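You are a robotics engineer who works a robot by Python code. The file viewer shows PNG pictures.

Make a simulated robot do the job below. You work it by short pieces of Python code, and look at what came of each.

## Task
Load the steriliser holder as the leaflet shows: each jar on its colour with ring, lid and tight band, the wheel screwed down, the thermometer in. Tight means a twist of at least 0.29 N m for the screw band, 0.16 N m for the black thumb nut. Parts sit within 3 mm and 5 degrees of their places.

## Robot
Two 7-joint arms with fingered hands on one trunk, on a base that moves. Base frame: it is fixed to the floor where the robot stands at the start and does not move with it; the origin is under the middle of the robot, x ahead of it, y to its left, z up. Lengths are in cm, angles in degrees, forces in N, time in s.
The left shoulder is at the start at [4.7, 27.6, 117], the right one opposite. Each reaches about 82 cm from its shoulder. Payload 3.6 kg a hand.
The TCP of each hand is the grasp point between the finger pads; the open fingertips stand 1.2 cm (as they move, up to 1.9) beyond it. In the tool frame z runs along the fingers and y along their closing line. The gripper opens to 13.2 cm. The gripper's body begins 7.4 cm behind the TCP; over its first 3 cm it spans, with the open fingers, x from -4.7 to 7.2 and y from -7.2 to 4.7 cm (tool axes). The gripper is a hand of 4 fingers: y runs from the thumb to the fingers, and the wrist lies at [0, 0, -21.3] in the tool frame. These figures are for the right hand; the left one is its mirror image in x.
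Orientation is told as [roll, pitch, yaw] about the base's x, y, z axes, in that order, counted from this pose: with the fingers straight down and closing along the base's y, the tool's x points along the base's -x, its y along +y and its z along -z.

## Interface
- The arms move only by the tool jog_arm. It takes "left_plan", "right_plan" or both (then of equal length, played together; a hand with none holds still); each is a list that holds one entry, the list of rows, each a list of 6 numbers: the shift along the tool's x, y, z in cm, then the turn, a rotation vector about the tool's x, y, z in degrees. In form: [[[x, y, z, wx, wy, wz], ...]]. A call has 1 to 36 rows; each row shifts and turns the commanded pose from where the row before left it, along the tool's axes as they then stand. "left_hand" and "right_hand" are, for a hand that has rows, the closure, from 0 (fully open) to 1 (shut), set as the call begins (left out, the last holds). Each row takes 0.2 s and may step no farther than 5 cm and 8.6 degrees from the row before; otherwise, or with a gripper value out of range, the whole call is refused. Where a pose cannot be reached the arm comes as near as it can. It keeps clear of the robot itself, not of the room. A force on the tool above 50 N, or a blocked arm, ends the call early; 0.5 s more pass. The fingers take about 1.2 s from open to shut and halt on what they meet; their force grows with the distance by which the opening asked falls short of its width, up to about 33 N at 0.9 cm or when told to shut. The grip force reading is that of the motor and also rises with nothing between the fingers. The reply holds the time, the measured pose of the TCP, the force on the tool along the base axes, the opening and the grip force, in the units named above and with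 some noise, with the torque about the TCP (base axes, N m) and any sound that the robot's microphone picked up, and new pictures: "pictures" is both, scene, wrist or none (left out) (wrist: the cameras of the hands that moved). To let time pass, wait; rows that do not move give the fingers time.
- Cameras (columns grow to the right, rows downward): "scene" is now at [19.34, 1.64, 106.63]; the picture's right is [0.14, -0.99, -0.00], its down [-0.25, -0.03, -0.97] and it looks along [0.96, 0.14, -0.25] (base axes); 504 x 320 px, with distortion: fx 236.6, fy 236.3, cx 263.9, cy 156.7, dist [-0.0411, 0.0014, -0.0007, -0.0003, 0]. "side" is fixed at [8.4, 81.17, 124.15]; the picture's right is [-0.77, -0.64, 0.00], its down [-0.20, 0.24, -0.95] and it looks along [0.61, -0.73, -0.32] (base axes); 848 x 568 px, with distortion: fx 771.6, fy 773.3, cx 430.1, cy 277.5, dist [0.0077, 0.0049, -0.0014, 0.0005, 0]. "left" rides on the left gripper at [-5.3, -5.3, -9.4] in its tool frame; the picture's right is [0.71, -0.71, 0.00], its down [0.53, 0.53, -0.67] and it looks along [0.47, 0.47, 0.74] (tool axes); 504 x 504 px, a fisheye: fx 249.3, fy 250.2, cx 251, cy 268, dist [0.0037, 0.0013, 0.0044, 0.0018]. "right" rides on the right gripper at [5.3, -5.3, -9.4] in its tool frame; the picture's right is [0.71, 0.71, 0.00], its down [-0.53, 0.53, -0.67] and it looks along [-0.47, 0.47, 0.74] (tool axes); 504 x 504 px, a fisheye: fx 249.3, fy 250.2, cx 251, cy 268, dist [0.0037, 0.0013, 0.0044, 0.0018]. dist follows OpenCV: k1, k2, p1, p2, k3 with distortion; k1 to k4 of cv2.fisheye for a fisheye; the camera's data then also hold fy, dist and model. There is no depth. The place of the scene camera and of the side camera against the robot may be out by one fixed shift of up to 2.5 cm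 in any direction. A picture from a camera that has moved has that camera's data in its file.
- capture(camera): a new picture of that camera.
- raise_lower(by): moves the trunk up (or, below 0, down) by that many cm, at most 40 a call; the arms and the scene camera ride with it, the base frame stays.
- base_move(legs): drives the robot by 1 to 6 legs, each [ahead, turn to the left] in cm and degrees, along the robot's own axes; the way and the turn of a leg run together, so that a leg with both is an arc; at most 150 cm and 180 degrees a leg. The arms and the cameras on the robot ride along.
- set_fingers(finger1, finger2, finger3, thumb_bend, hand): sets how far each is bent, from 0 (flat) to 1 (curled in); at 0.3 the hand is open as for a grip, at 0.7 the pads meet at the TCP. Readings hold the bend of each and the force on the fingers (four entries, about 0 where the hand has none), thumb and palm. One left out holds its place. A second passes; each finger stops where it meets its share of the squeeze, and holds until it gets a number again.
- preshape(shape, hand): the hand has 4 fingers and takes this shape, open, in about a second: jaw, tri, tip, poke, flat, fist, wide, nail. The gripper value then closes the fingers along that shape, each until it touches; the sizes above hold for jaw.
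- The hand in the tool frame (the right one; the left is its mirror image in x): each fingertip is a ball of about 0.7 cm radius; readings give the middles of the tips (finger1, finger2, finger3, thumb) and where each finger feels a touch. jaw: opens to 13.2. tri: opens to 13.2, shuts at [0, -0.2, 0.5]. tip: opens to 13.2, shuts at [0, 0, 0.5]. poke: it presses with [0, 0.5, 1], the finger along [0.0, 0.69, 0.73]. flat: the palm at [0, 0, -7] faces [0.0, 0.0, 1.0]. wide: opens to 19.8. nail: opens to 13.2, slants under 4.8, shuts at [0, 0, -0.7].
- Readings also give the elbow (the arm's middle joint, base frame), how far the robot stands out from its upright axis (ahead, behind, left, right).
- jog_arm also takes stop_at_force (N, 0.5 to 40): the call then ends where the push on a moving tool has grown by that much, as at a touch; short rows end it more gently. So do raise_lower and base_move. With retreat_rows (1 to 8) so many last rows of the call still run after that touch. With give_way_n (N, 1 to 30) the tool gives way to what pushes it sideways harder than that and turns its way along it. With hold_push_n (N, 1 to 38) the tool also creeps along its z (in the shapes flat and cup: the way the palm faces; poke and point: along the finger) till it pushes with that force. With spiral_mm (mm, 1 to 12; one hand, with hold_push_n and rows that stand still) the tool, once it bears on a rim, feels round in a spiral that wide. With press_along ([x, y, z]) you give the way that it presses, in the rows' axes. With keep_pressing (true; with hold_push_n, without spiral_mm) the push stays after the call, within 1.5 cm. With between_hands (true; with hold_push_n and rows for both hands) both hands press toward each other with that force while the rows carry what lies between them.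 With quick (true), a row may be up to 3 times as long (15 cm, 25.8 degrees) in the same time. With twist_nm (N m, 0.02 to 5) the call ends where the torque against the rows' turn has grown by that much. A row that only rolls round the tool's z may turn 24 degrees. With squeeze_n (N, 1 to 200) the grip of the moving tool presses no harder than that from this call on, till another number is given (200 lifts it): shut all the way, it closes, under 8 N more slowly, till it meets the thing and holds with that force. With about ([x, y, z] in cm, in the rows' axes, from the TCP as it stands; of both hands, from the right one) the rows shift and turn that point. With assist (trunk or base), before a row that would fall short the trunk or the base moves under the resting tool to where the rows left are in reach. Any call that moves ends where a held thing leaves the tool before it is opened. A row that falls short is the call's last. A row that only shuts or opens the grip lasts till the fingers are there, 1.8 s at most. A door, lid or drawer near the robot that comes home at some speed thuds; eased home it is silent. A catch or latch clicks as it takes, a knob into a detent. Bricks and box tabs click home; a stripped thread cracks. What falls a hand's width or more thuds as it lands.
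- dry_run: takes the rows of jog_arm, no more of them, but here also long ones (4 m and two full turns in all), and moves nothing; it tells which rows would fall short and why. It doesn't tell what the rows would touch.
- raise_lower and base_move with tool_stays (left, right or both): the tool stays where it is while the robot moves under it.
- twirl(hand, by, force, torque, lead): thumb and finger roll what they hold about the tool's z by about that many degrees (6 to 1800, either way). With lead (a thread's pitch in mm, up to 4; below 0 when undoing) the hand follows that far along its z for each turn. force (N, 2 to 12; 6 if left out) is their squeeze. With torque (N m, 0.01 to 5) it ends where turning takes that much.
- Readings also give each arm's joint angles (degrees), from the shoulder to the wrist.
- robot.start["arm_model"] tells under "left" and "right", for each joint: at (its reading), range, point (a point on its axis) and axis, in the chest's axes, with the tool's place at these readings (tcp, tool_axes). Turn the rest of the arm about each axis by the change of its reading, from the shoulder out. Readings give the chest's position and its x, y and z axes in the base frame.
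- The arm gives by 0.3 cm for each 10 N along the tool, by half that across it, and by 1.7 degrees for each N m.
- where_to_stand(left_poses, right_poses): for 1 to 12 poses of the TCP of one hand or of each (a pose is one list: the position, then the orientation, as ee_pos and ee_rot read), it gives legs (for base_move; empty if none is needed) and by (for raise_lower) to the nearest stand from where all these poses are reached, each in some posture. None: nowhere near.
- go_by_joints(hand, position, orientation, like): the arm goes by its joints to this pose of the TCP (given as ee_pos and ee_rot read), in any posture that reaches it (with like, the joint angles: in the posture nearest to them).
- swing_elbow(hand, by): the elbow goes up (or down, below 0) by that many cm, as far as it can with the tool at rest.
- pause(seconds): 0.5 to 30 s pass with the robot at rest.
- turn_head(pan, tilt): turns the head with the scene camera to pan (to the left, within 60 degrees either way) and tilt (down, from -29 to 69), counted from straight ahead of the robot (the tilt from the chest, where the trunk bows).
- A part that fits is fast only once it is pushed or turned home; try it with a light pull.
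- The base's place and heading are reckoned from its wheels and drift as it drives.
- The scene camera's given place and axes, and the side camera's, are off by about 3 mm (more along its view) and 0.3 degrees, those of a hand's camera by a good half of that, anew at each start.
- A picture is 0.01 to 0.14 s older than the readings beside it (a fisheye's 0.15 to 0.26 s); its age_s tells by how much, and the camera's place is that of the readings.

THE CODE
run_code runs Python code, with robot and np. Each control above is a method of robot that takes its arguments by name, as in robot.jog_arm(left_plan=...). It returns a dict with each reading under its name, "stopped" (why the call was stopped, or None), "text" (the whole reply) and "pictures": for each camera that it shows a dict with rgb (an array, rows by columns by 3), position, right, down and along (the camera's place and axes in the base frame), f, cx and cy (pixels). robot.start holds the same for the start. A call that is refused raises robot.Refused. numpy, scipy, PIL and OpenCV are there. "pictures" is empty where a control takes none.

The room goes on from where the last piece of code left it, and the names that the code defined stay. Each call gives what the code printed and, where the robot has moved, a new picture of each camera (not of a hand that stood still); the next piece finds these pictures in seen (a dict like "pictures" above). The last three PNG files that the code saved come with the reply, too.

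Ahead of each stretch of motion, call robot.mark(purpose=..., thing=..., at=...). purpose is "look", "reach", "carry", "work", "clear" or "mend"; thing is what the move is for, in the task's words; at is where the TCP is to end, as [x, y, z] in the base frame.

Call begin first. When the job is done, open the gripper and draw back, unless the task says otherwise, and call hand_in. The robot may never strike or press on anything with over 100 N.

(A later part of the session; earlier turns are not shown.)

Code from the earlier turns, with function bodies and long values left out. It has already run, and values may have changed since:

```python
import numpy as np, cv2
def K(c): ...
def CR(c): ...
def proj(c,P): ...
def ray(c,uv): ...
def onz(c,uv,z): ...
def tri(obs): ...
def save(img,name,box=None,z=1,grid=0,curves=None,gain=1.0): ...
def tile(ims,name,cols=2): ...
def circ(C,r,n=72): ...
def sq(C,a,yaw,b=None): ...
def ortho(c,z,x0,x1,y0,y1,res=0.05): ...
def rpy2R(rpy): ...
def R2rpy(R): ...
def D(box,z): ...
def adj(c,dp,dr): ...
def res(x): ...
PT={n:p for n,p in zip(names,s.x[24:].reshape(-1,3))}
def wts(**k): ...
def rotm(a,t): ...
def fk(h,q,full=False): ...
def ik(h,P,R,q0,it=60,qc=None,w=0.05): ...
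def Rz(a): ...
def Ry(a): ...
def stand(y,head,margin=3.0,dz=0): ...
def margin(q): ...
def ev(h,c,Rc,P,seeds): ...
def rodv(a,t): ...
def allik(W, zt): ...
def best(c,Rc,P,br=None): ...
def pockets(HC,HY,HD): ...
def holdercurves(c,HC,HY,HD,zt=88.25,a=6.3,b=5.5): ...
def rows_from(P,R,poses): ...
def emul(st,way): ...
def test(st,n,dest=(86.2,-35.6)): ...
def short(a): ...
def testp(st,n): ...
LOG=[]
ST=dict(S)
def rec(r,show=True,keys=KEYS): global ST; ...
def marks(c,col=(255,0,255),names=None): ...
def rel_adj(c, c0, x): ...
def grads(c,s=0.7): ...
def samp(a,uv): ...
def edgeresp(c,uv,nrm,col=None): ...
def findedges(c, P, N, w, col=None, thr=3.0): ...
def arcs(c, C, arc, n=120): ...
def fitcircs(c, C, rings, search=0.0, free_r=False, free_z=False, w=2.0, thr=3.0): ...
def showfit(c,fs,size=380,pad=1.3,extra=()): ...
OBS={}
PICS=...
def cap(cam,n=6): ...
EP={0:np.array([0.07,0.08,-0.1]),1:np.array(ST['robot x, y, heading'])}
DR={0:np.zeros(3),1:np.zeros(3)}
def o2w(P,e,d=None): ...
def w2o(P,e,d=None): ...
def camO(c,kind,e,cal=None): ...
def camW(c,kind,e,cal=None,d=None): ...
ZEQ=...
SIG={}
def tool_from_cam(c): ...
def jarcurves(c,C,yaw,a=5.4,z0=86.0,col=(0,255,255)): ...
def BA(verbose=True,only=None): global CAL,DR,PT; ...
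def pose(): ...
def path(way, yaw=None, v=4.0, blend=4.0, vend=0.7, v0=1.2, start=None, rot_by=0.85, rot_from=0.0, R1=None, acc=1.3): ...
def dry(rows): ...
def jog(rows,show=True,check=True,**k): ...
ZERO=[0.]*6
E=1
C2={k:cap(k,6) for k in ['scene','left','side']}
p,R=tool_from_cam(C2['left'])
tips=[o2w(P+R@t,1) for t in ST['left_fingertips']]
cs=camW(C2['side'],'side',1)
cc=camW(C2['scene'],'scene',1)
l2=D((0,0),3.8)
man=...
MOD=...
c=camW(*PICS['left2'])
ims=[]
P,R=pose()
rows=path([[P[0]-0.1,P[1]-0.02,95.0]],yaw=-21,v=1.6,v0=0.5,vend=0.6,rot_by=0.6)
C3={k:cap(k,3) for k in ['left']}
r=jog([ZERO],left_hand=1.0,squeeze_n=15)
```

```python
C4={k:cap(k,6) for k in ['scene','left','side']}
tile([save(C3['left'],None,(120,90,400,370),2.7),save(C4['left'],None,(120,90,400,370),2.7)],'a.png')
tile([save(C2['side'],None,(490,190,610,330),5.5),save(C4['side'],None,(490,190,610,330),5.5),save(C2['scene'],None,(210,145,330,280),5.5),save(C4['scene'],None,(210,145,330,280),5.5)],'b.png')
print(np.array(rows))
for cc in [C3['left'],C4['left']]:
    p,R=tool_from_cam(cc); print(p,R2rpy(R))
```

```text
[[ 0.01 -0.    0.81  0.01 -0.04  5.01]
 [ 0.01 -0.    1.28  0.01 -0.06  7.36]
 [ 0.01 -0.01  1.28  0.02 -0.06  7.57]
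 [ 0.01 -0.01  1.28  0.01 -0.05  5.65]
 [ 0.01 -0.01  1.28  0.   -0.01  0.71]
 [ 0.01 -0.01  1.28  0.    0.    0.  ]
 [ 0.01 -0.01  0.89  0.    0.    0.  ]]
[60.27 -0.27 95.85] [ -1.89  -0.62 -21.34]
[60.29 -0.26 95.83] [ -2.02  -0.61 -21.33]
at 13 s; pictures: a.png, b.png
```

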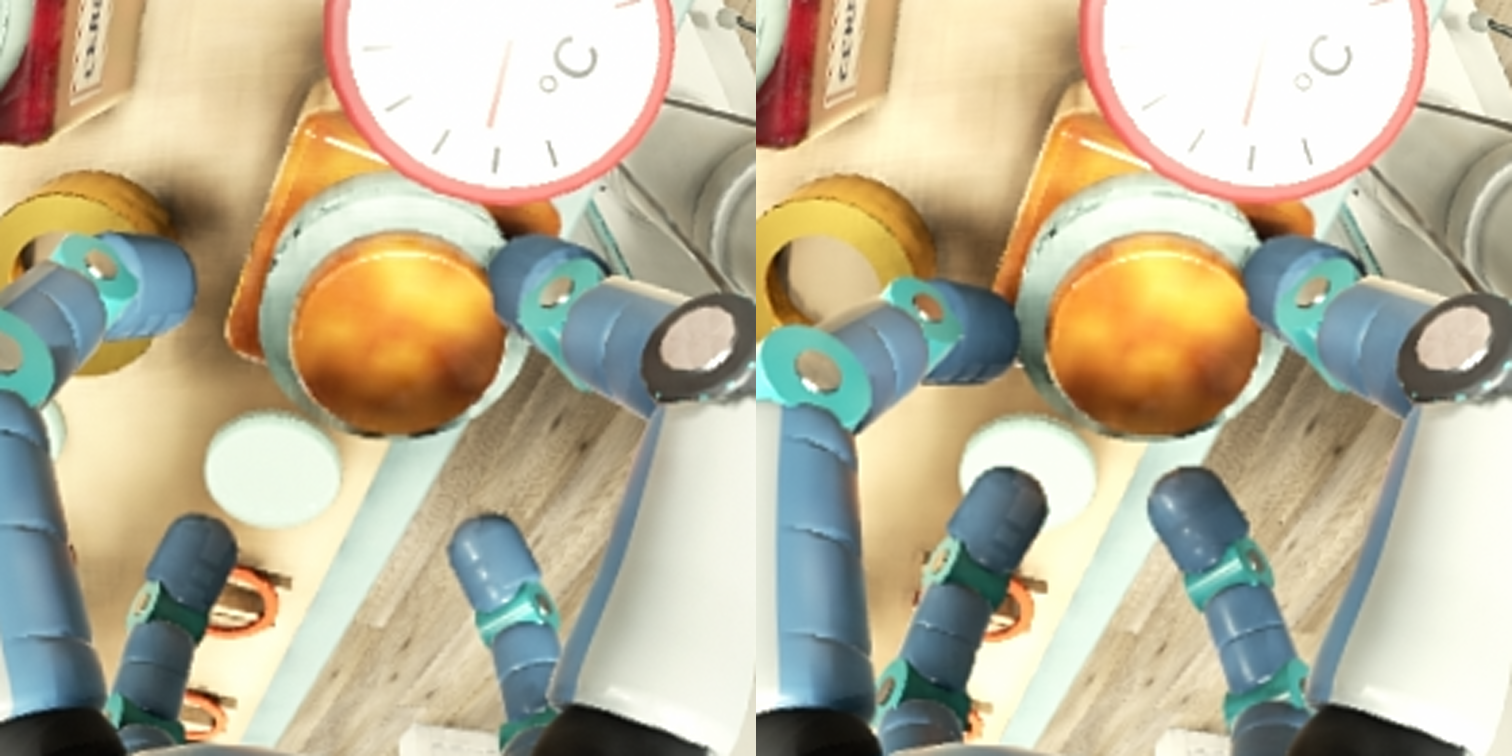

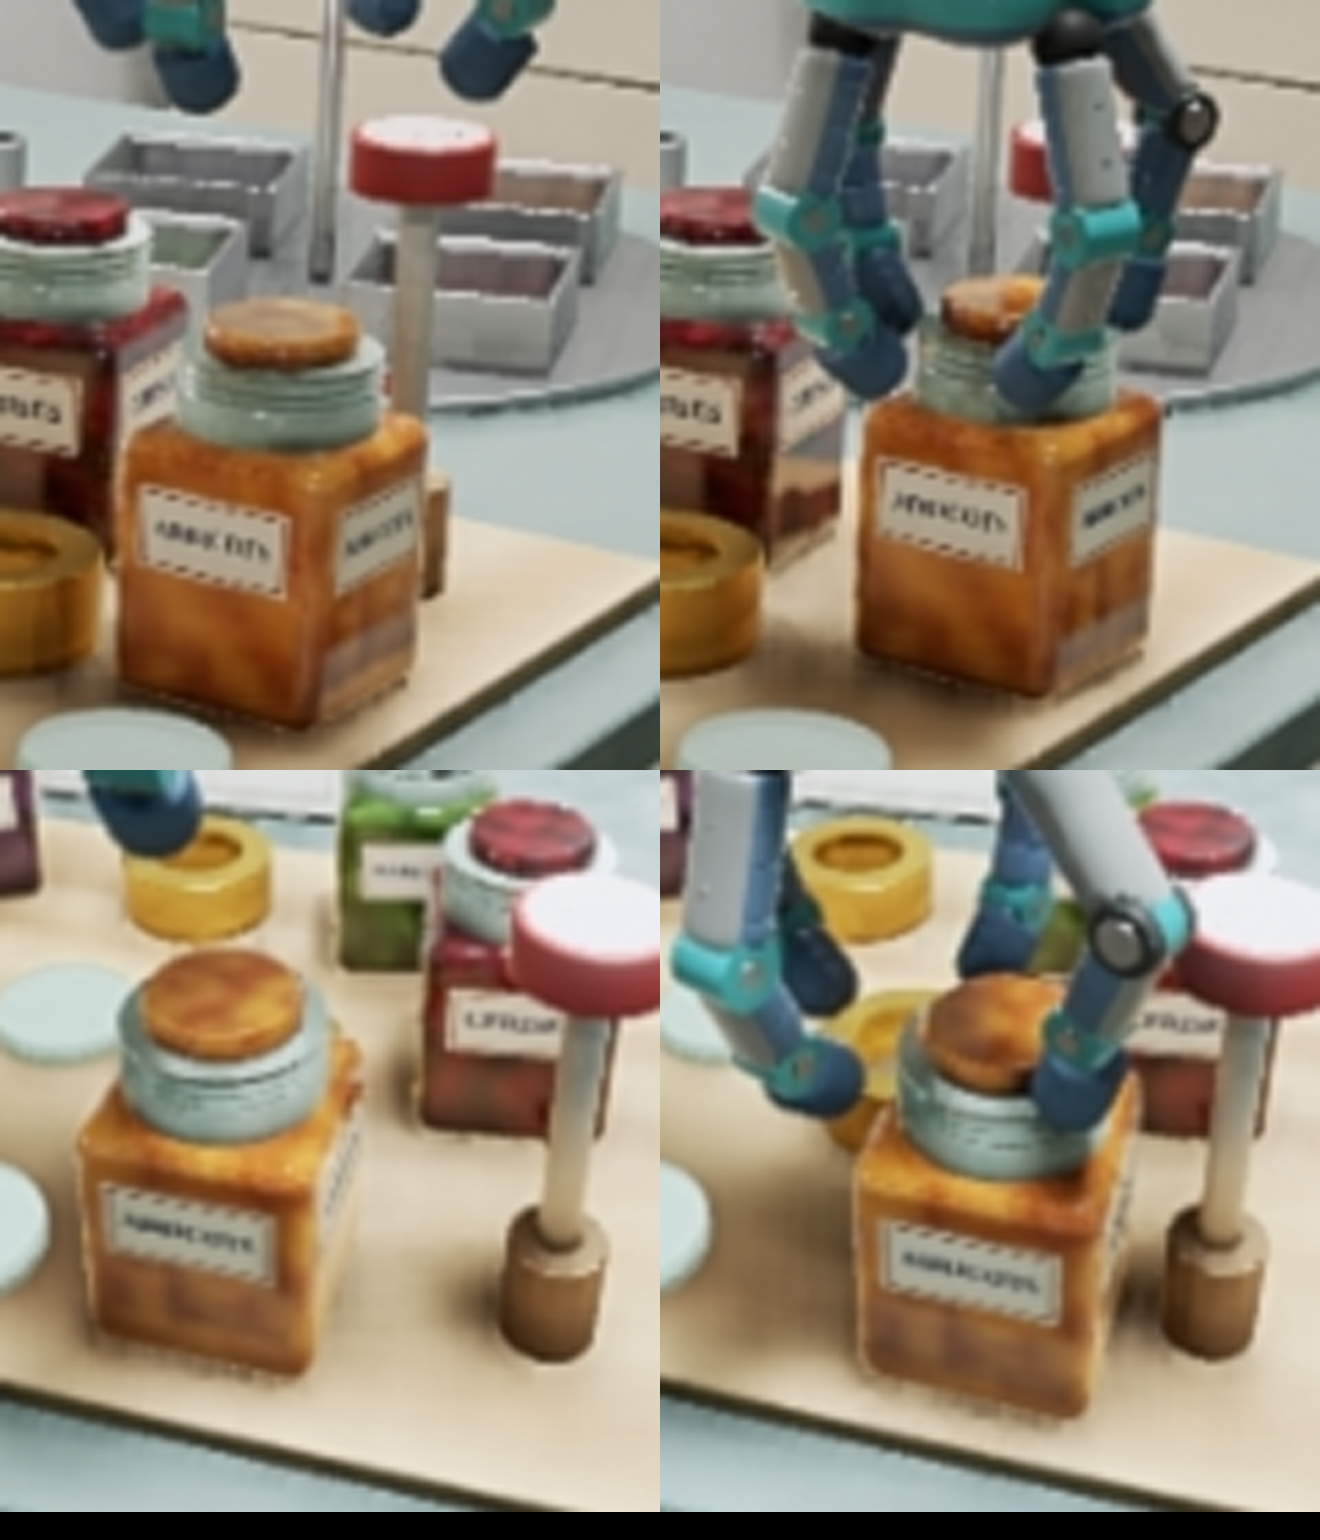

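```python
for l in LOG[-4:]: print(l['clock'],l['robot x, y, heading'],l['chest position'],l['chest axes'],l['left_elbow'],l['trunk travel left (down, up)'])
print(LOG[-2]['text'])
cs=camW(C4['side'],'side',1); cc=camW(C4['scene'],'scene',1); cl=camW(C4['left'],'left',1)
ims=[]
for c in [cl,cs,cc]:
    f=fitcircs(c,PT['jo']+[-0.3,-2.3,0],[(1.8,-0.08,(90,270),None)],search=0.8); print(f['C'],f['C']-PT['jo'],f['inl']); ims.append(showfit(c,f,pad=2))
for n,m in [('jr','jar'),('bD','band'),('bC','band'),('therm','therm')]:
    f=fitcircs(cl,PT[n],MOD[m],search=0.5); print(n,f['C']-PT[n],f['inl']); ims.append(showfit(cl,f))
tile(ims,'a.png',4)
# joint-space line between the two postures
qa=np.array(LOG[-3]['left_joint angles']); qb=np.array(LOG[-2]['left_joint angles'])
for k in range(7):
    q=qb.copy(); q[k]=qa[k]; print(k+1,np.array(ST['chest axes']).T@(fk('left',q)[0]-fk('left',qb)[0]))
```

```text
6.8 [19.05, -9.44, -29.6] [19.57, -9.47, 122.9] [[0.8689, -0.4948, -0.0101], [0.4949, 0.869, 0.0], [0.0088, -0.005, 0.9999]] [66.63, 11.9, 133.89] [-50.6, 17.0]
9.6 [19.05, -9.43, -29.6] [19.5, -9.47, 122.75] [[0.8682, -0.4961, -0.0101], [0.4962, 0.8682, 0.0], [0.0087, -0.005, 0.9999]] [63.28, 28.51, 128.95] [-50.6, 17.0]
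11.5 [19.05, -9.43, -29.7] [19.32, -9.35, 122.79] [[0.8682, -0.4962, -0.0084], [0.4962, 0.8682, 0.0008], [0.0069, -0.0049, 1.0]] [63.93, 28.34, 124.54] [-50.6, 17.0]
13.4 [19.05, -9.43, -29.7] [19.34, -9.37, 122.78] [[0.8681, -0.4962, -0.0086], [0.4963, 0.8682, 0.0008], [0.007, -0.005, 1.0]] [63.93, 28.05, 124.76] [-50.6, 17.0]
clock: 11.5
left_ee_pos: [60.38, -0.38, 95.87]
left_ee_rot: [-2.0, -0.7, -21.2]
left_contact_force: [-1.9, 0.1, 26.2]
left_wrist_torque: [-1.01, 0.41, -0.08]
left_opening: 7.35
left_finger_force: 0.1
left_shape: jaw
left_bend: [0.48, 0.48, 0.48, 0.44]
left_finger forces: [0.0, 0.0, 0.0, 0.1, 27.7, 0.0]
left_fingertips: [[-4.34, -0.01, 0.55], [-0.02, 4.29, 0.44], [4.29, -0.03, 0.5], [-0.02, -4.34, 0.4]]
left_touch: [-, -, -, [-0.02, -4.36, 0.73]]
left_joint angles: [64.4, 78.3, -76.5, 136.5, -100.9, 73.8, -8.2]
left_elbow: [63.93, 28.34, 124.54]
right_ee_pos: [44.87, -42.37, 114.86]
right_ee_rot: [0.1, 0.0, -29.6]
right_contact_force: [-0.3, 0.1, 0.5]
right_wrist_torque: [0.04, 0.0, 0.03]
right_opening: 13.19
right_finger_force: 0.0
right_shape: jaw
right_bend: [0.3, 0.3, 0.3, 0.3]
right_finger forces: [0.1, 0.1, 0.0, 0.0, 0.0, 0.1]
right_fingertips: [[7.26, -0.02, 0.49], [-0.08, 7.15, 0.58], [-7.23, 0.0, 0.5], [-0.09, -7.3, 0.52]]
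right_joint angles: [79.7, 47.2, -46.8, 112.1, 98.7, -111.4, -8.0]
right_elbow: [26.31, -61.69, 125.18]
left joints allow a turn about the tool's z of: [160.0, -180.0]
trunk travel left (down, up): [-50.6, 17.0]
robot x, y, heading: [19.05, -9.43, -29.7]
stands out: [46.6, 26.0, 61.4, 48.9]
chest position: [19.32, -9.35, 122.79]
chest axes: [[0.8682, -0.4962, -0.0084], [0.4962, 0.8682, 0.0008], [0.0069, -0.0049, 1.0]]
head pan, tilt: [48.0, 27.0]
[59.64 -3.04 95.9 ] [-0.49 -2.81  0.  ] 0.85
[59.86 -3.53 95.9 ] [-0.27 -3.29  0.  ] 0.85
[59.87 -3.15 95.9 ] [-0.26 -2.92  0.  ] 0.7833333333333333
jr [-0.25 -0.04  0.  ] 0.5
bD [-0.2  -0.01  0.  ] 0.632768361581921
bC [-0.3  -0.09  0.  ] 0.8305084745762712
therm [-0.13  0.    0.  ] 0.725
1 [ 3.   -3.62  5.28]
2 [1.64 2.01 0.58]
3 [ 1.11 -1.81  1.95]
4 [-0.8  0.   0.1]
5 [-4.99  1.    0.58]
6 [0.59 2.53 0.07]
7 [-0. -0.  0.]
at 13 s; pictures: a.png
```

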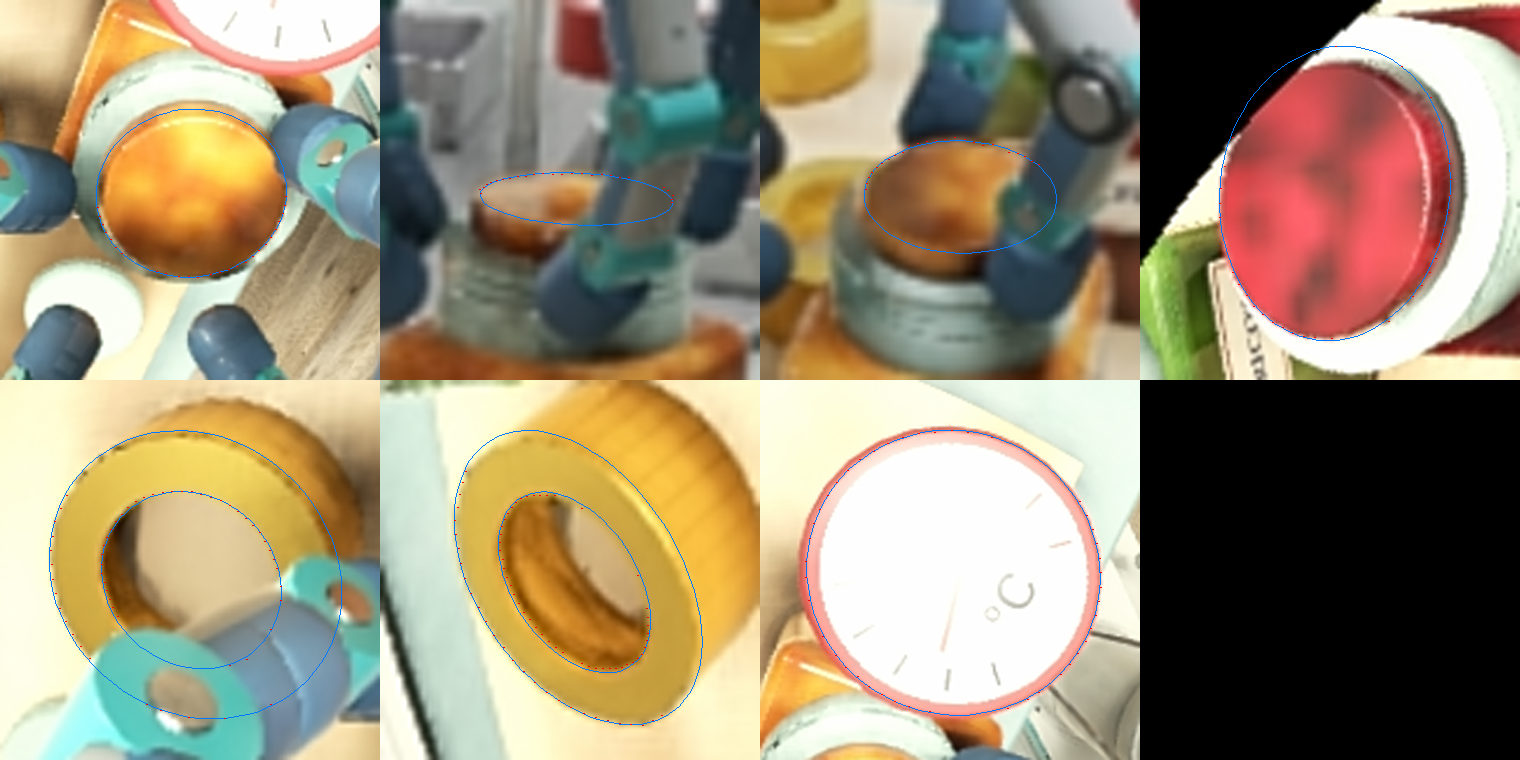

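```python
PICS['left4']=(C4['left'],'left',1)
MOD['jar']=[(1.8,-0.1,(100,260),None),(1.8,-0.75,(-75,75),None)]
MOD['therm']=[(1.8,-0.05,(100,260),None),(1.62,0,None,(0,-1,-1))]
MOD['band']=[(1.75,0,(-85,85),None),(1.75,0,(95,265),None),(2.85,-0.03,(95,265),None)]
MOD['lid']=[(2.4,-0.08,(100,260),None),(2.4,-0.7,(-80,80),None)]
def meas(pid,items,search=0.5,free_r=False,store=True,size=300,name='a.png',cols=5,minl=0.5,sig=0.4):
    c=camW(*PICS[pid]); ims=[]; out={}
    for it in items:
        n,m=it[:2]; P=PT[n] if len(it)<3 else it[2]
        f=fitcircs(c,P,MOD[m],search=search,free_r=free_r); out[n]=f
        print(n,f['C'],'d',(f['C']-P)[:2],'r',f['r'] if free_r else '','inl %.2f rms %.2f'%(f['inl'],f['rms']))
        if store and f['inl']>=minl: OBS.setdefault(pid,{})[n]=f['uv']; SIG[(pid,n)]=sig
        if name: ims.append(showfit(c,f,size))
    if name: tile(ims,name,cols)
    return out
PT['jo2']=np.array([59.8,-3.0,95.9]); ZEQ[3].append('jo2')
o=meas('left4',[('jo2','jar'),('jr','jar'),('bD','band'),('bC','band'),('therm','therm')],free_r=True)
o=meas('left2',[('jo','jar'),('jr','jar'),('bD','band'),('bC','band'),('therm','therm'),('l2','lid')],free_r=True,name='b.png',cols=6,size=250)
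OBS['left2'].pop('cFR')
BA(only=['left2','left4','left1'])
for n in ['jo2','jr','bD','cFR','therm','rod','pr']: print(n,PT[n],w2o(PT[n],E))
```

```text
jo2 [59.56 -2.99 95.9 ] d [-0.24  0.01] r [1.72 1.84] inl 0.88 rms 0.20
jr [70.03 -5.47 95.9 ] d [-0.1   0.08] r [1.73 1.83] inl 0.84 rms 0.23
bD [66.76  1.78 89.29] d [-0.17  0.05] r [1.8  1.77 2.8 ] inl 0.61 rms 0.28
bC [77.39  7.53 89.29] d [-0.25 -0.04] r [1.73 1.63 2.83] inl 0.96 rms 0.22
therm [61.03 -7.95 98.72] d [-0.03  0.02] r [1.81 1.62] inl 0.60 rms 0.35
jo [59.96 -0.07 95.9 ] d [-0.17  0.16] r [1.76 1.84] inl 0.96 rms 0.26
jr [70.19 -5.51 95.9 ] d [0.06 0.04] r [1.77 1.79] inl 0.97 rms 0.28
bD [66.94  1.8  89.29] d [0.01 0.07] r [1.77 1.76 2.86] inl 1.00 rms 0.16
bC [77.67  7.7  89.29] d [0.03 0.14] r [1.77 1.68 2.85] inl 0.99 rms 0.20
therm [61.   -8.04 98.72] d [-0.05 -0.07] r [1.8  1.61] inl 0.82 rms 0.20
l2 [69.04  9.19 87.53] d [0.01 0.34] r [2.32 2.55] inl 0.97 rms 0.17
CAL {'left': array([ 0.52, -0.11, -0.14,  0.02,  0.15,  0.04]), 'right': array([ 0.31, -0.  , -0.01,  0.02,  0.31, -0.09]), 'scene': array([ 0.04, -0.2 ,  0.83, -0.47,  0.06, -0.12,  0.17,  0.59,  0.21]), 'side': array([ 1.14,  0.99, -0.29, -0.05, -0.15,  0.01])} sd left [0.04 0.09 0.11 0.05 0.06 0.1 ]
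DR {0: array([0., 0., 0.]), 1: array([-0.21, -0.07, -0.6 ])}
left1 rms 0.44 {'jo': 1.2}
left2 rms 0.73 {'therm': 1.2, 'bA': 1.2}
left4 rms 0.46 {}
jo2 [59.72 -3.07 95.78] [59.86 -2.57 95.78]
jr [70.36 -5.58 95.77] [70.53 -4.97 95.77]
bD [67.06  1.78 89.1 ] [67.15  2.36 89.1 ]
cFR [ 56.72 -14.3   86.61] [ 56.98 -13.83  86.61]
therm [61.21 -8.11 98.67] [61.41 -7.59 98.67]
rod [ 78.55 -32.14  99.37] [ 78.99 -31.44  99.37]
pr [ 71.8  -29.18  86.45] [ 72.22 -28.55  86.45]
at 13 s; pictures: a.png, b.png
```

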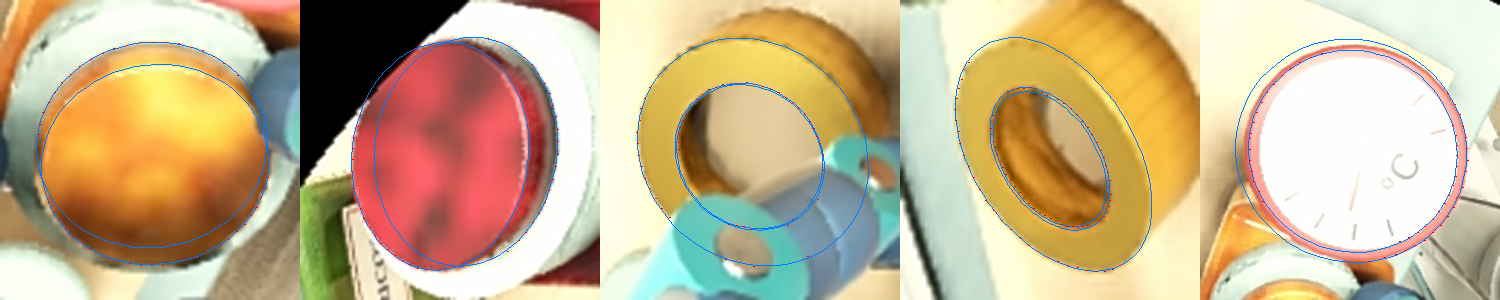

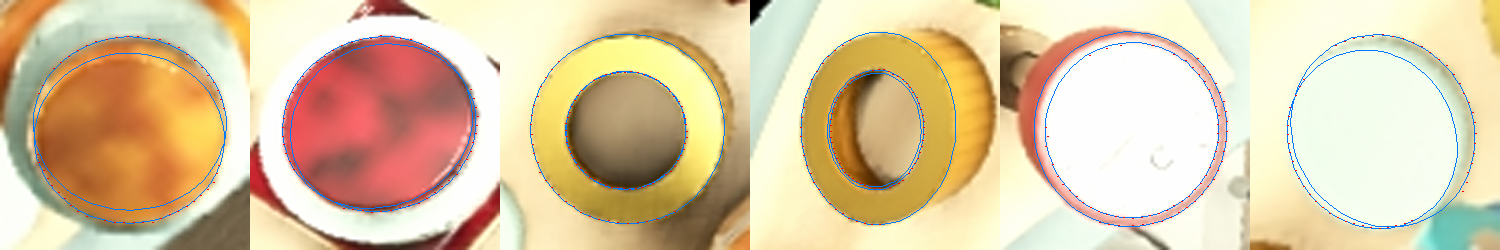

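```python
CMD=(np.array([60.63,0.01,95.0]),rpy2R([0,0,-21]))
t=w2o(PT['jo2'],E)
robot.mark(purpose='mend',thing='orange jar',at=[t[0],t[1],94.9])
rows=path([[60.6,-0.1,98.2],[t[0],t[1],98.0]],yaw=-26,v=1.0,v0=0.6,vend=0.4,blend=1.0,start=CMD,rot_from=0.4,rot_by=1.0)
r=jog(rows,left_hand=0.47)
```

```text
clock 15.0; stopped None; ee_pos [59.87, -2.65, 98.06]; ee_rot [0.1, -0.2, -25.9]; contact_force [-0.3, -0.4, -0.4]; wrist_torque [0.01, -0.02, 0.03]; opening 7.01; finger_force 0.1; finger forces [0.0, 0.0, 0.1, 0.0, 0.1, 0.0]; fingertips [[-4.22, -0.01, 0.49], [-0.03, 4.26, 0.46], [4.23, 0.05, 0.45], [0.03, -4.22, 0.51]]; joint angles [69.0, 73.3, -74.8, 135.8, -96.9, 79.6, -8.5]; 
  * left joints allow a turn about the tool's z of [160.0, -180.0]
at 15 s; pictures: scene, left, side
```

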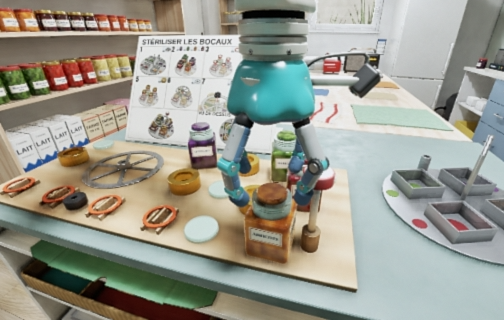

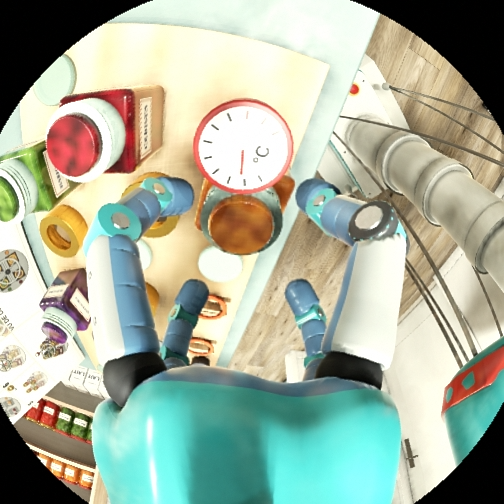

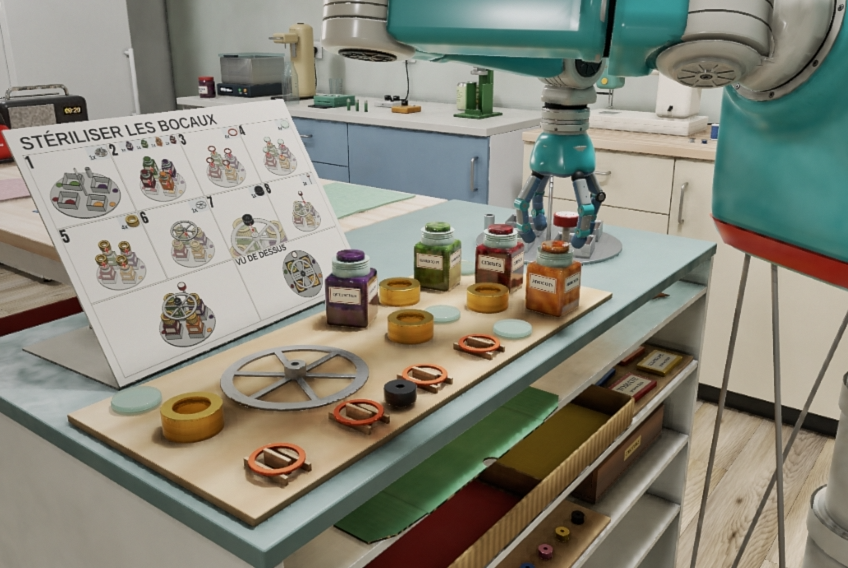

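```python
NP=[5]
def shot(cams=('left',),n=4):
    NP[0]+=1; out=[]
    for k in cams:
        pid=k+str(NP[0]); PICS[pid]=(cap(k,n),k,E); out.append(pid)
    return out[0] if len(out)==1 else out
pid=shot()
o=meas(pid,[('jo2','jar'),('jr','jar'),('bC','band'),('therm','therm')],minl=0.45)
p,R=tool_from_cam(PICS[pid][0]); print('cam tcp',p,R2rpy(R)); t=w2o(o['jo2']['C'],E); print('jar',t)
P,R=pose()
if np.linalg.norm(t[:2]-P[:2])<0.5:
    rows=path([[t[0],t[1],94.9]],v=0.6,v0=0.5,vend=0.4)
    r=jog(rows,stop_at_force=4)
    if r['stopped'] is None and max(r['left_finger forces'])<0.5:
        r=jog([ZERO],left_hand=1.0,squeeze_n=15)
```

```text
jo2 [59.57 -2.94 95.78] d [-0.15  0.13] r  inl 0.51 rms 0.31
jr [70.29 -5.59 95.77] d [-0.07 -0.  ] r  inl 0.92 rms 0.30
bC [77.8   7.61 89.1 ] d [-0.05 -0.07] r  inl 0.95 rms 0.32
therm [61.11 -8.14 98.67] d [-0.1  -0.03] r  inl 0.56 rms 0.31
cam tcp [59.78 -2.45 98.03] [ -0.03  -0.19 -25.9 ]
jar [59.71 -2.44 95.78]
clock 16.6; stopped None; ee_pos [59.62, -2.33, 94.92]; ee_rot [0.0, -0.1, -25.9]; contact_force [-0.5, -1.3, -0.6]; wrist_torque [-0.04, 0.01, -0.02]; opening 7.01; finger_force 0.1; finger forces [0.0, 0.1, 0.0, 0.0, 0.1, 0.1]; fingertips [[-4.22, -0.01, 0.49], [-0.03, 4.26, 0.46], [4.23, 0.05, 0.45], [0.01, -4.19, 0.61]]; joint angles [65.8, 71.5, -78.5, 134.6, -103.0, 76.7, -7.9]; 
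  * left joints allow a turn about the tool's z of [160.0, -180.0]
clock 18.1; stopped None; ee_pos [59.64, -2.35, 94.96]; ee_rot [0.0, -0.2, -25.9]; contact_force [-0.1, 0.0, -0.3]; wrist_torque [-0.02, -0.02, 0.0]; opening 4.54; finger_force 0.2; finger forces [0.1, 0.2, 0.0, 0.1, 0.7, 0.1]; fingertips [[-3.61, 0.05, 0.51], [0.03, 2.93, 0.47], [2.44, -0.03, 0.44], [0.02, -2.87, 0.46]]; joint angles [65.9, 71.5, -78.5, 134.6, -103.0, 76.7, -7.9]; 
  * left_mean force [0.24, -0.24, 0.07]
  * left_touch [None, None, None, [-0.12, -2.21, 0.5]]
  * right_mean force [0.08, -0.07, -0.31]
  * left joints allow a turn about the tool's z of [160.0, -180.0]
at 18 s; pictures: scene, left, side, a.png
```

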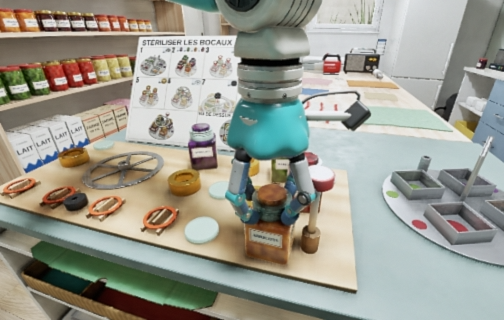

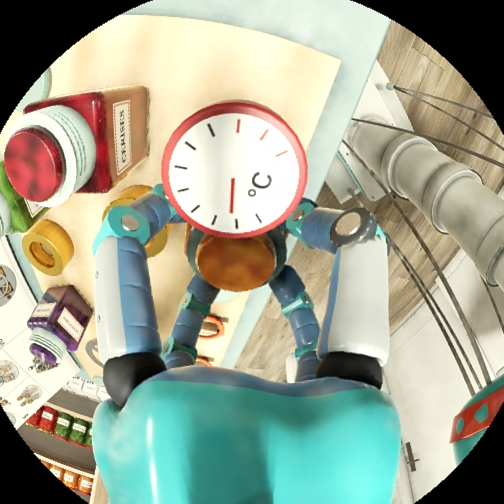

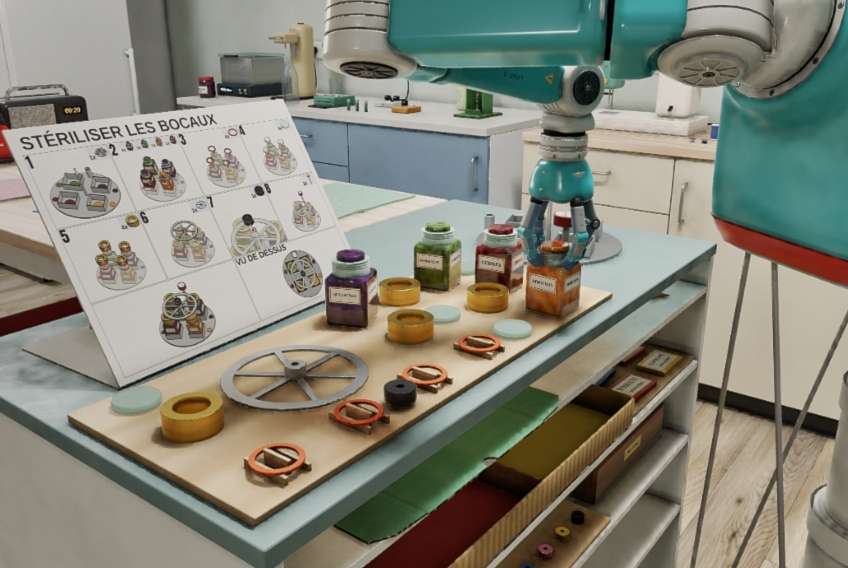

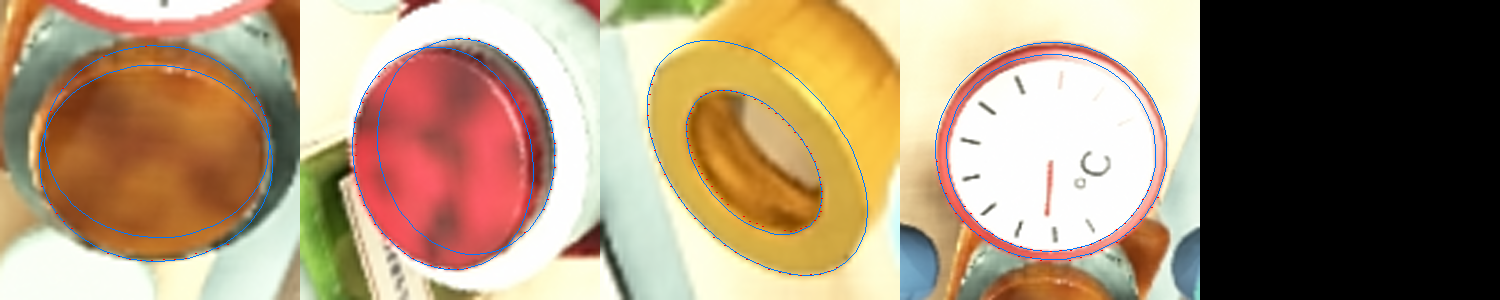

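```python
r=jog([ZERO,ZERO])
pid=shot()
c=camW(*PICS[pid]); P,R=pose(); tips=[o2w(P+R@t,E) for t in ST['left_fingertips']]
save(c,'a.png',(140,150,360,340),6,curves=[(proj(c,t)[None],(255,0,0)) for t in tips])
```

```text
clock 19.0; stopped None; ee_pos [59.62, -2.34, 94.92]; ee_rot [0.0, -0.2, -25.9]; contact_force [-0.1, 0.9, 0.4]; wrist_torque [-0.01, 0.01, 0.01]; opening 4.22; finger_force 15.7; finger forces [12.4, 12.1, 11.9, 0.0, 12.6, 0.0]; fingertips [[-3.46, -0.04, 0.51], [-0.06, 2.77, 0.47], [2.12, 0.0, 0.43], [-0.02, -2.67, 0.53]]; joint angles [65.8, 71.5, -78.5, 134.7, -103.1, 76.6, -7.9]; 
  * left_mean force [-0.81, 0.0, 0.16]
  * left_touch [[-3.13, -0.07, 0.48], [-0.05, 2.36, 0.55], [1.72, -0.03, 0.56], [-0.01, -2.23, 0.5]]
  * right_mean force [-0.16, -0.2, -0.13]
  * left joints allow a turn about the tool's z of [160.0, -180.0]
at 19 s; pictures: scene, left, side, a.png
```

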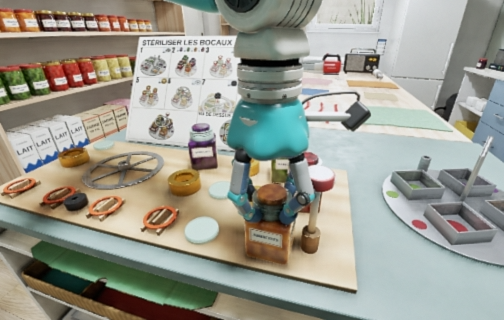

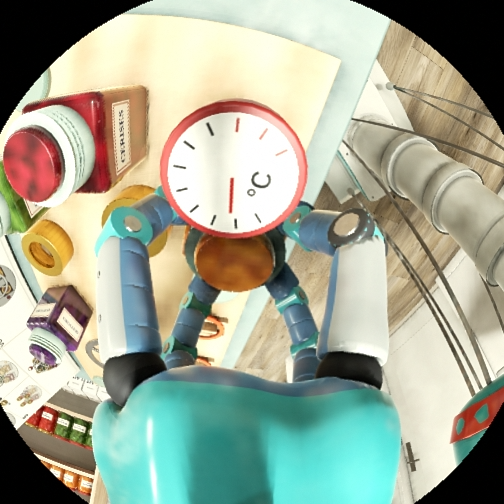

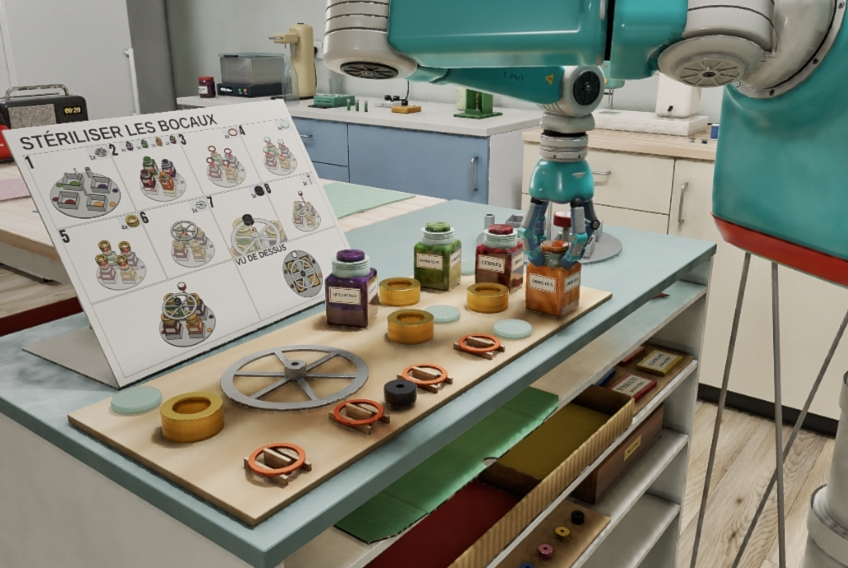

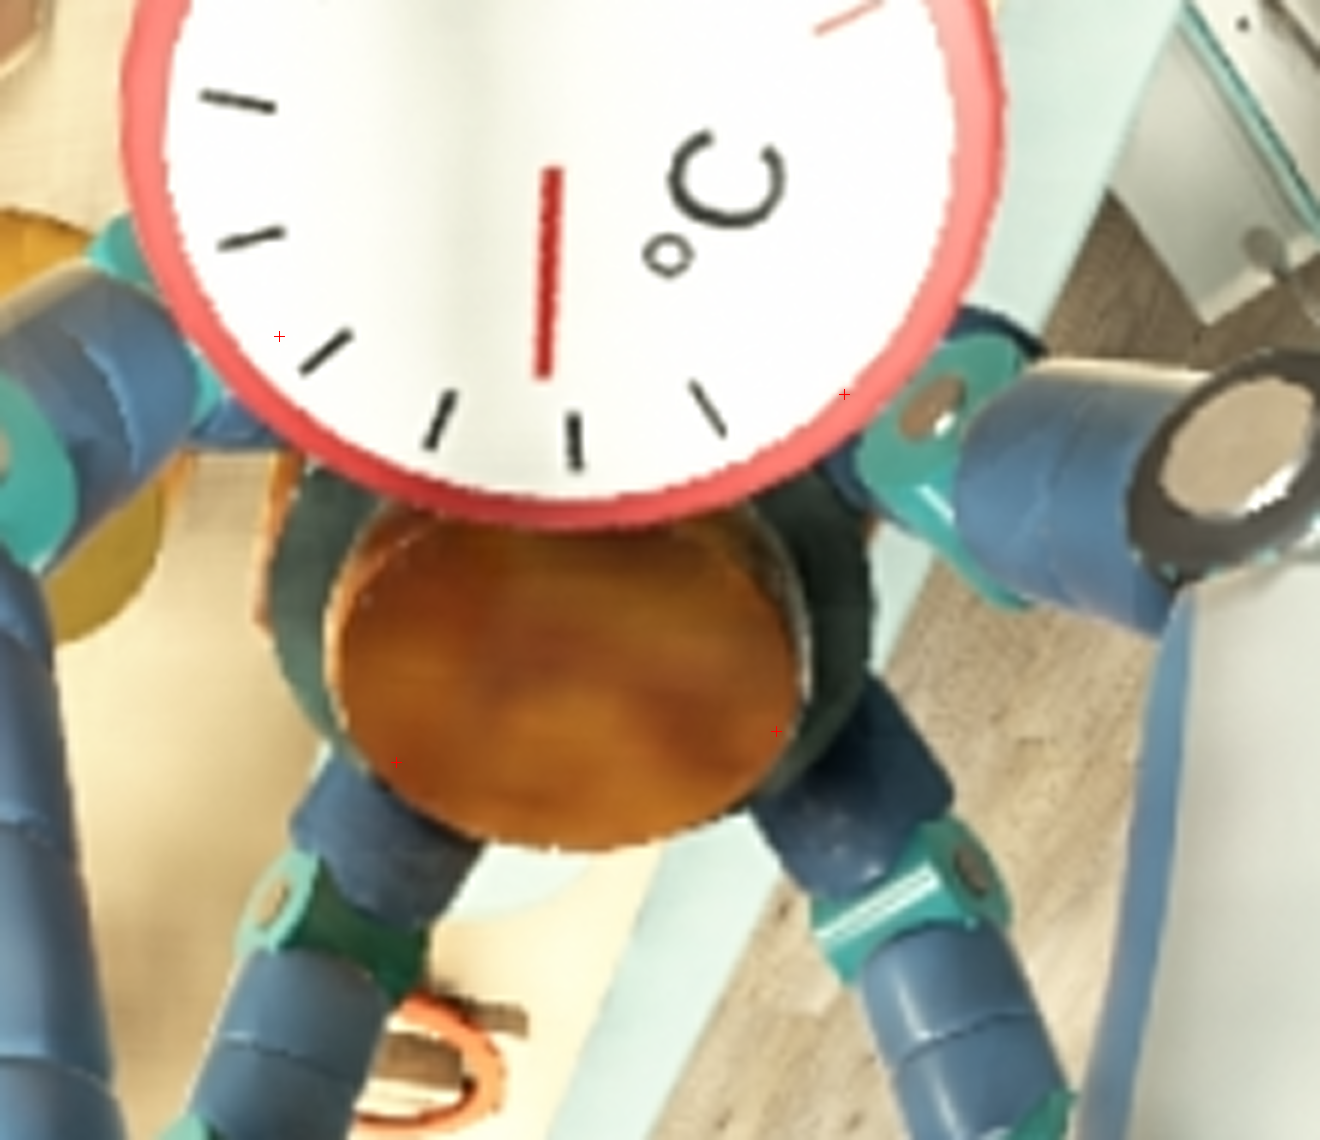

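```python
def base(): return np.array(ST['robot x, y, heading'],float)
def pre_turn(Pw,yaw,head):
    # where the TCP must be now so that a turn of the base to 'head' brings it to Pw (present odometry frame)
    b=base(); d=head-b[2]; B=np.r_[b[:2],0]
    return Rz(-d)@(np.asarray(Pw,float)-B)+B, yaw-d, d
def turn(d,show=True):
    global E
    b0=base(); r=rec(robot.base_move(legs=[[0,float(d)]]),show); e=E+1; EP[e]=base()
    # carry the drift over
    B=np.r_[EP[e][:2],0]; DR[e]=np.r_[(o2w(B,E)-B)[:2],DR[E][2]]; E=e
    print('base',base()); return r
HC=np.array([78.55,-32.14]); HY=21.0; HD=5.2
PKT=pockets(HC,HY,HD)
tgt=w2o(np.r_[PKT['jo'],110.5],E); print(tgt)
Pp,yp,d=pre_turn(tgt,-6.4,-56); print(Pp,yp,d)
robot.mark(purpose='carry',thing='orange jar',at=[tgt[0],tgt[1],94.7])
rows=path([[59.6,-0.7,98.5],[60.8,0,107],Pp],yaw=yp,v=3.2,v0=0.6,blend=4,rot_from=0.42,rot_by=1.0,acc=0.5)
print(len(rows))
r=jog(rows)
if r['stopped'] is None and r['left_finger_force']>5:
    r=turn(d)
```

```text
[ 76.08 -38.19 110.5 ]
[ 82.92  -9.84 110.5 ] 20.0 -26.4
16
clock 22.7; stopped None; ee_pos [83.11, -9.75, 110.35]; ee_rot [-0.1, 0.4, 19.9]; contact_force [-0.5, -0.1, -2.9]; wrist_torque [-0.04, 0.02, -0.02]; opening 4.26; finger_force 15.2; finger forces [14.0, 12.4, 11.9, 0.0, 12.8, 0.0]; fingertips [[-3.46, -0.04, 0.51], [-0.06, 2.77, 0.47], [2.14, -0.02, 0.46], [-0.02, -2.67, 0.53]]; joint angles [87.2, 56.9, -72.6, 72.1, -82.3, 94.3, -6.7]; 
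  * left_touch [[-3.08, -0.01, 0.5], [-0.07, 2.33, 0.47], [1.67, 0.02, 0.36], [-0.01, -2.31, 0.5]]
  * left joints allow a turn about the tool's z of [160.0, -180.0]
clock 25.0; stopped None; ee_pos [78.48, -36.54, 110.41]; ee_rot [0.0, 0.0, -6.0]; contact_force [0.7, 0.0, -3.2]; wrist_torque [0.01, 0.03, 0.0]; opening 4.26; finger_force 15.3; finger forces [14.1, 12.4, 11.3, 0.1, 12.8, 0.1]; fingertips [[-3.46, -0.04, 0.51], [-0.06, 2.77, 0.47], [2.14, -0.02, 0.46], [-0.02, -2.67, 0.53]]; joint angles [87.3, 56.8, -72.7, 72.3, -82.5, 94.3, -6.4]; 
  * left_touch [[-3.03, 0.03, 0.52], [-0.1, 2.32, 0.49], [1.7, -0.07, 0.42], [0.06, -2.28, 0.49]]
base [ 21.16  -7.79 -55.8 ]
at 25 s; pictures: scene, right, left, side
```

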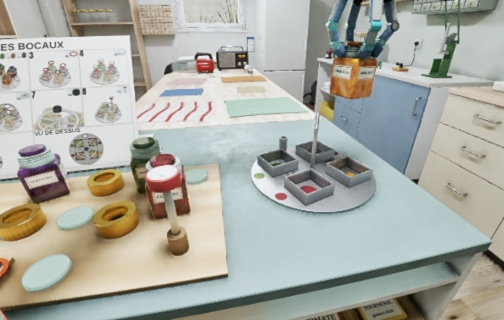

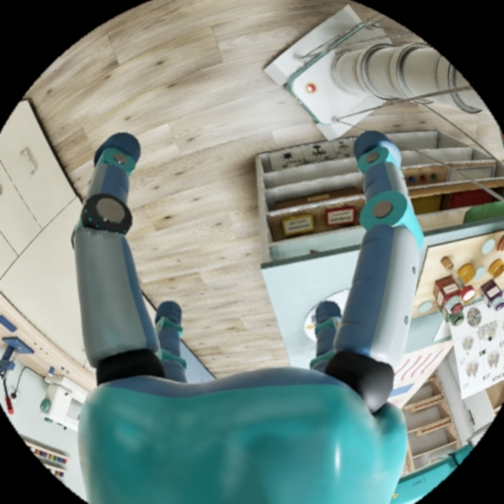

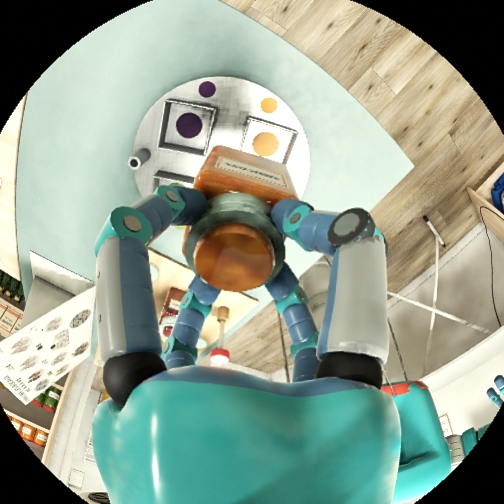

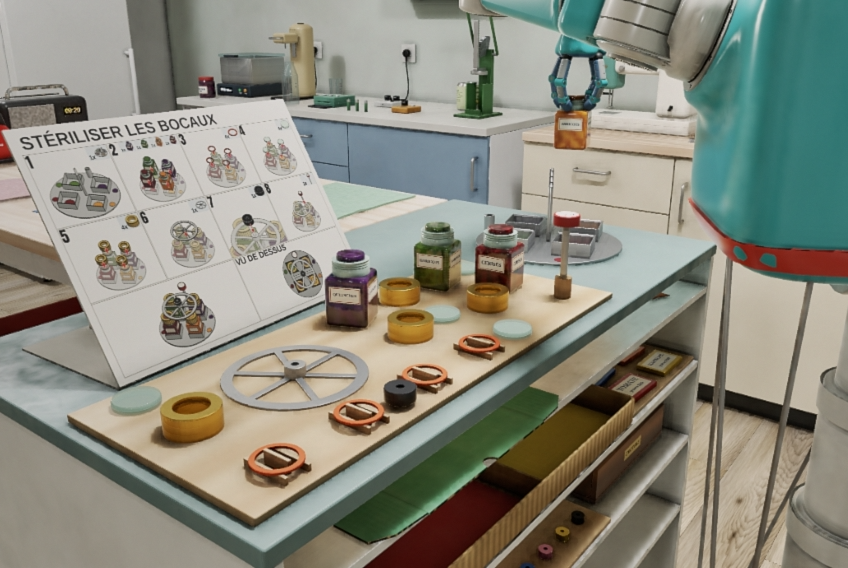

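```python
pl,ps,pd=shot(('left','scene','side'),5)
c=camW(*PICS[pl]); HZ=86.45
def holdercurves(c,HC,HY,HD,zt=None,a=6.3,b=5.6):
    o=[]; zt=HZ+2.5 if zt is None else zt
    for n,p in pockets(HC,HY,HD).items():
        o.append((proj(c,sq([*p,zt],a,HY)),(255,0,0))); o.append((proj(c,sq([*p,zt],b,HY)),(0,0,255)))
    o.append((proj(c,circ([*HC,HZ],13)),(0,255,0))); o.append((proj(c,np.linspace([*HC,HZ],[*HC,99.4],8)),(255,255,0)))
    return o
save(c,'a.png',(120,60,330,310),5.5,curves=marks(c,names=['dp','do','tube','therm','jr']))
c=camW(*PICS[ps]); save(c,'b.png',(235,40,400,225),7,curves=marks(c,names=['dp','do','dg','dr','tube','rod','pr','pg']))
```

```text
at 25 s; pictures: a.png, b.png
```

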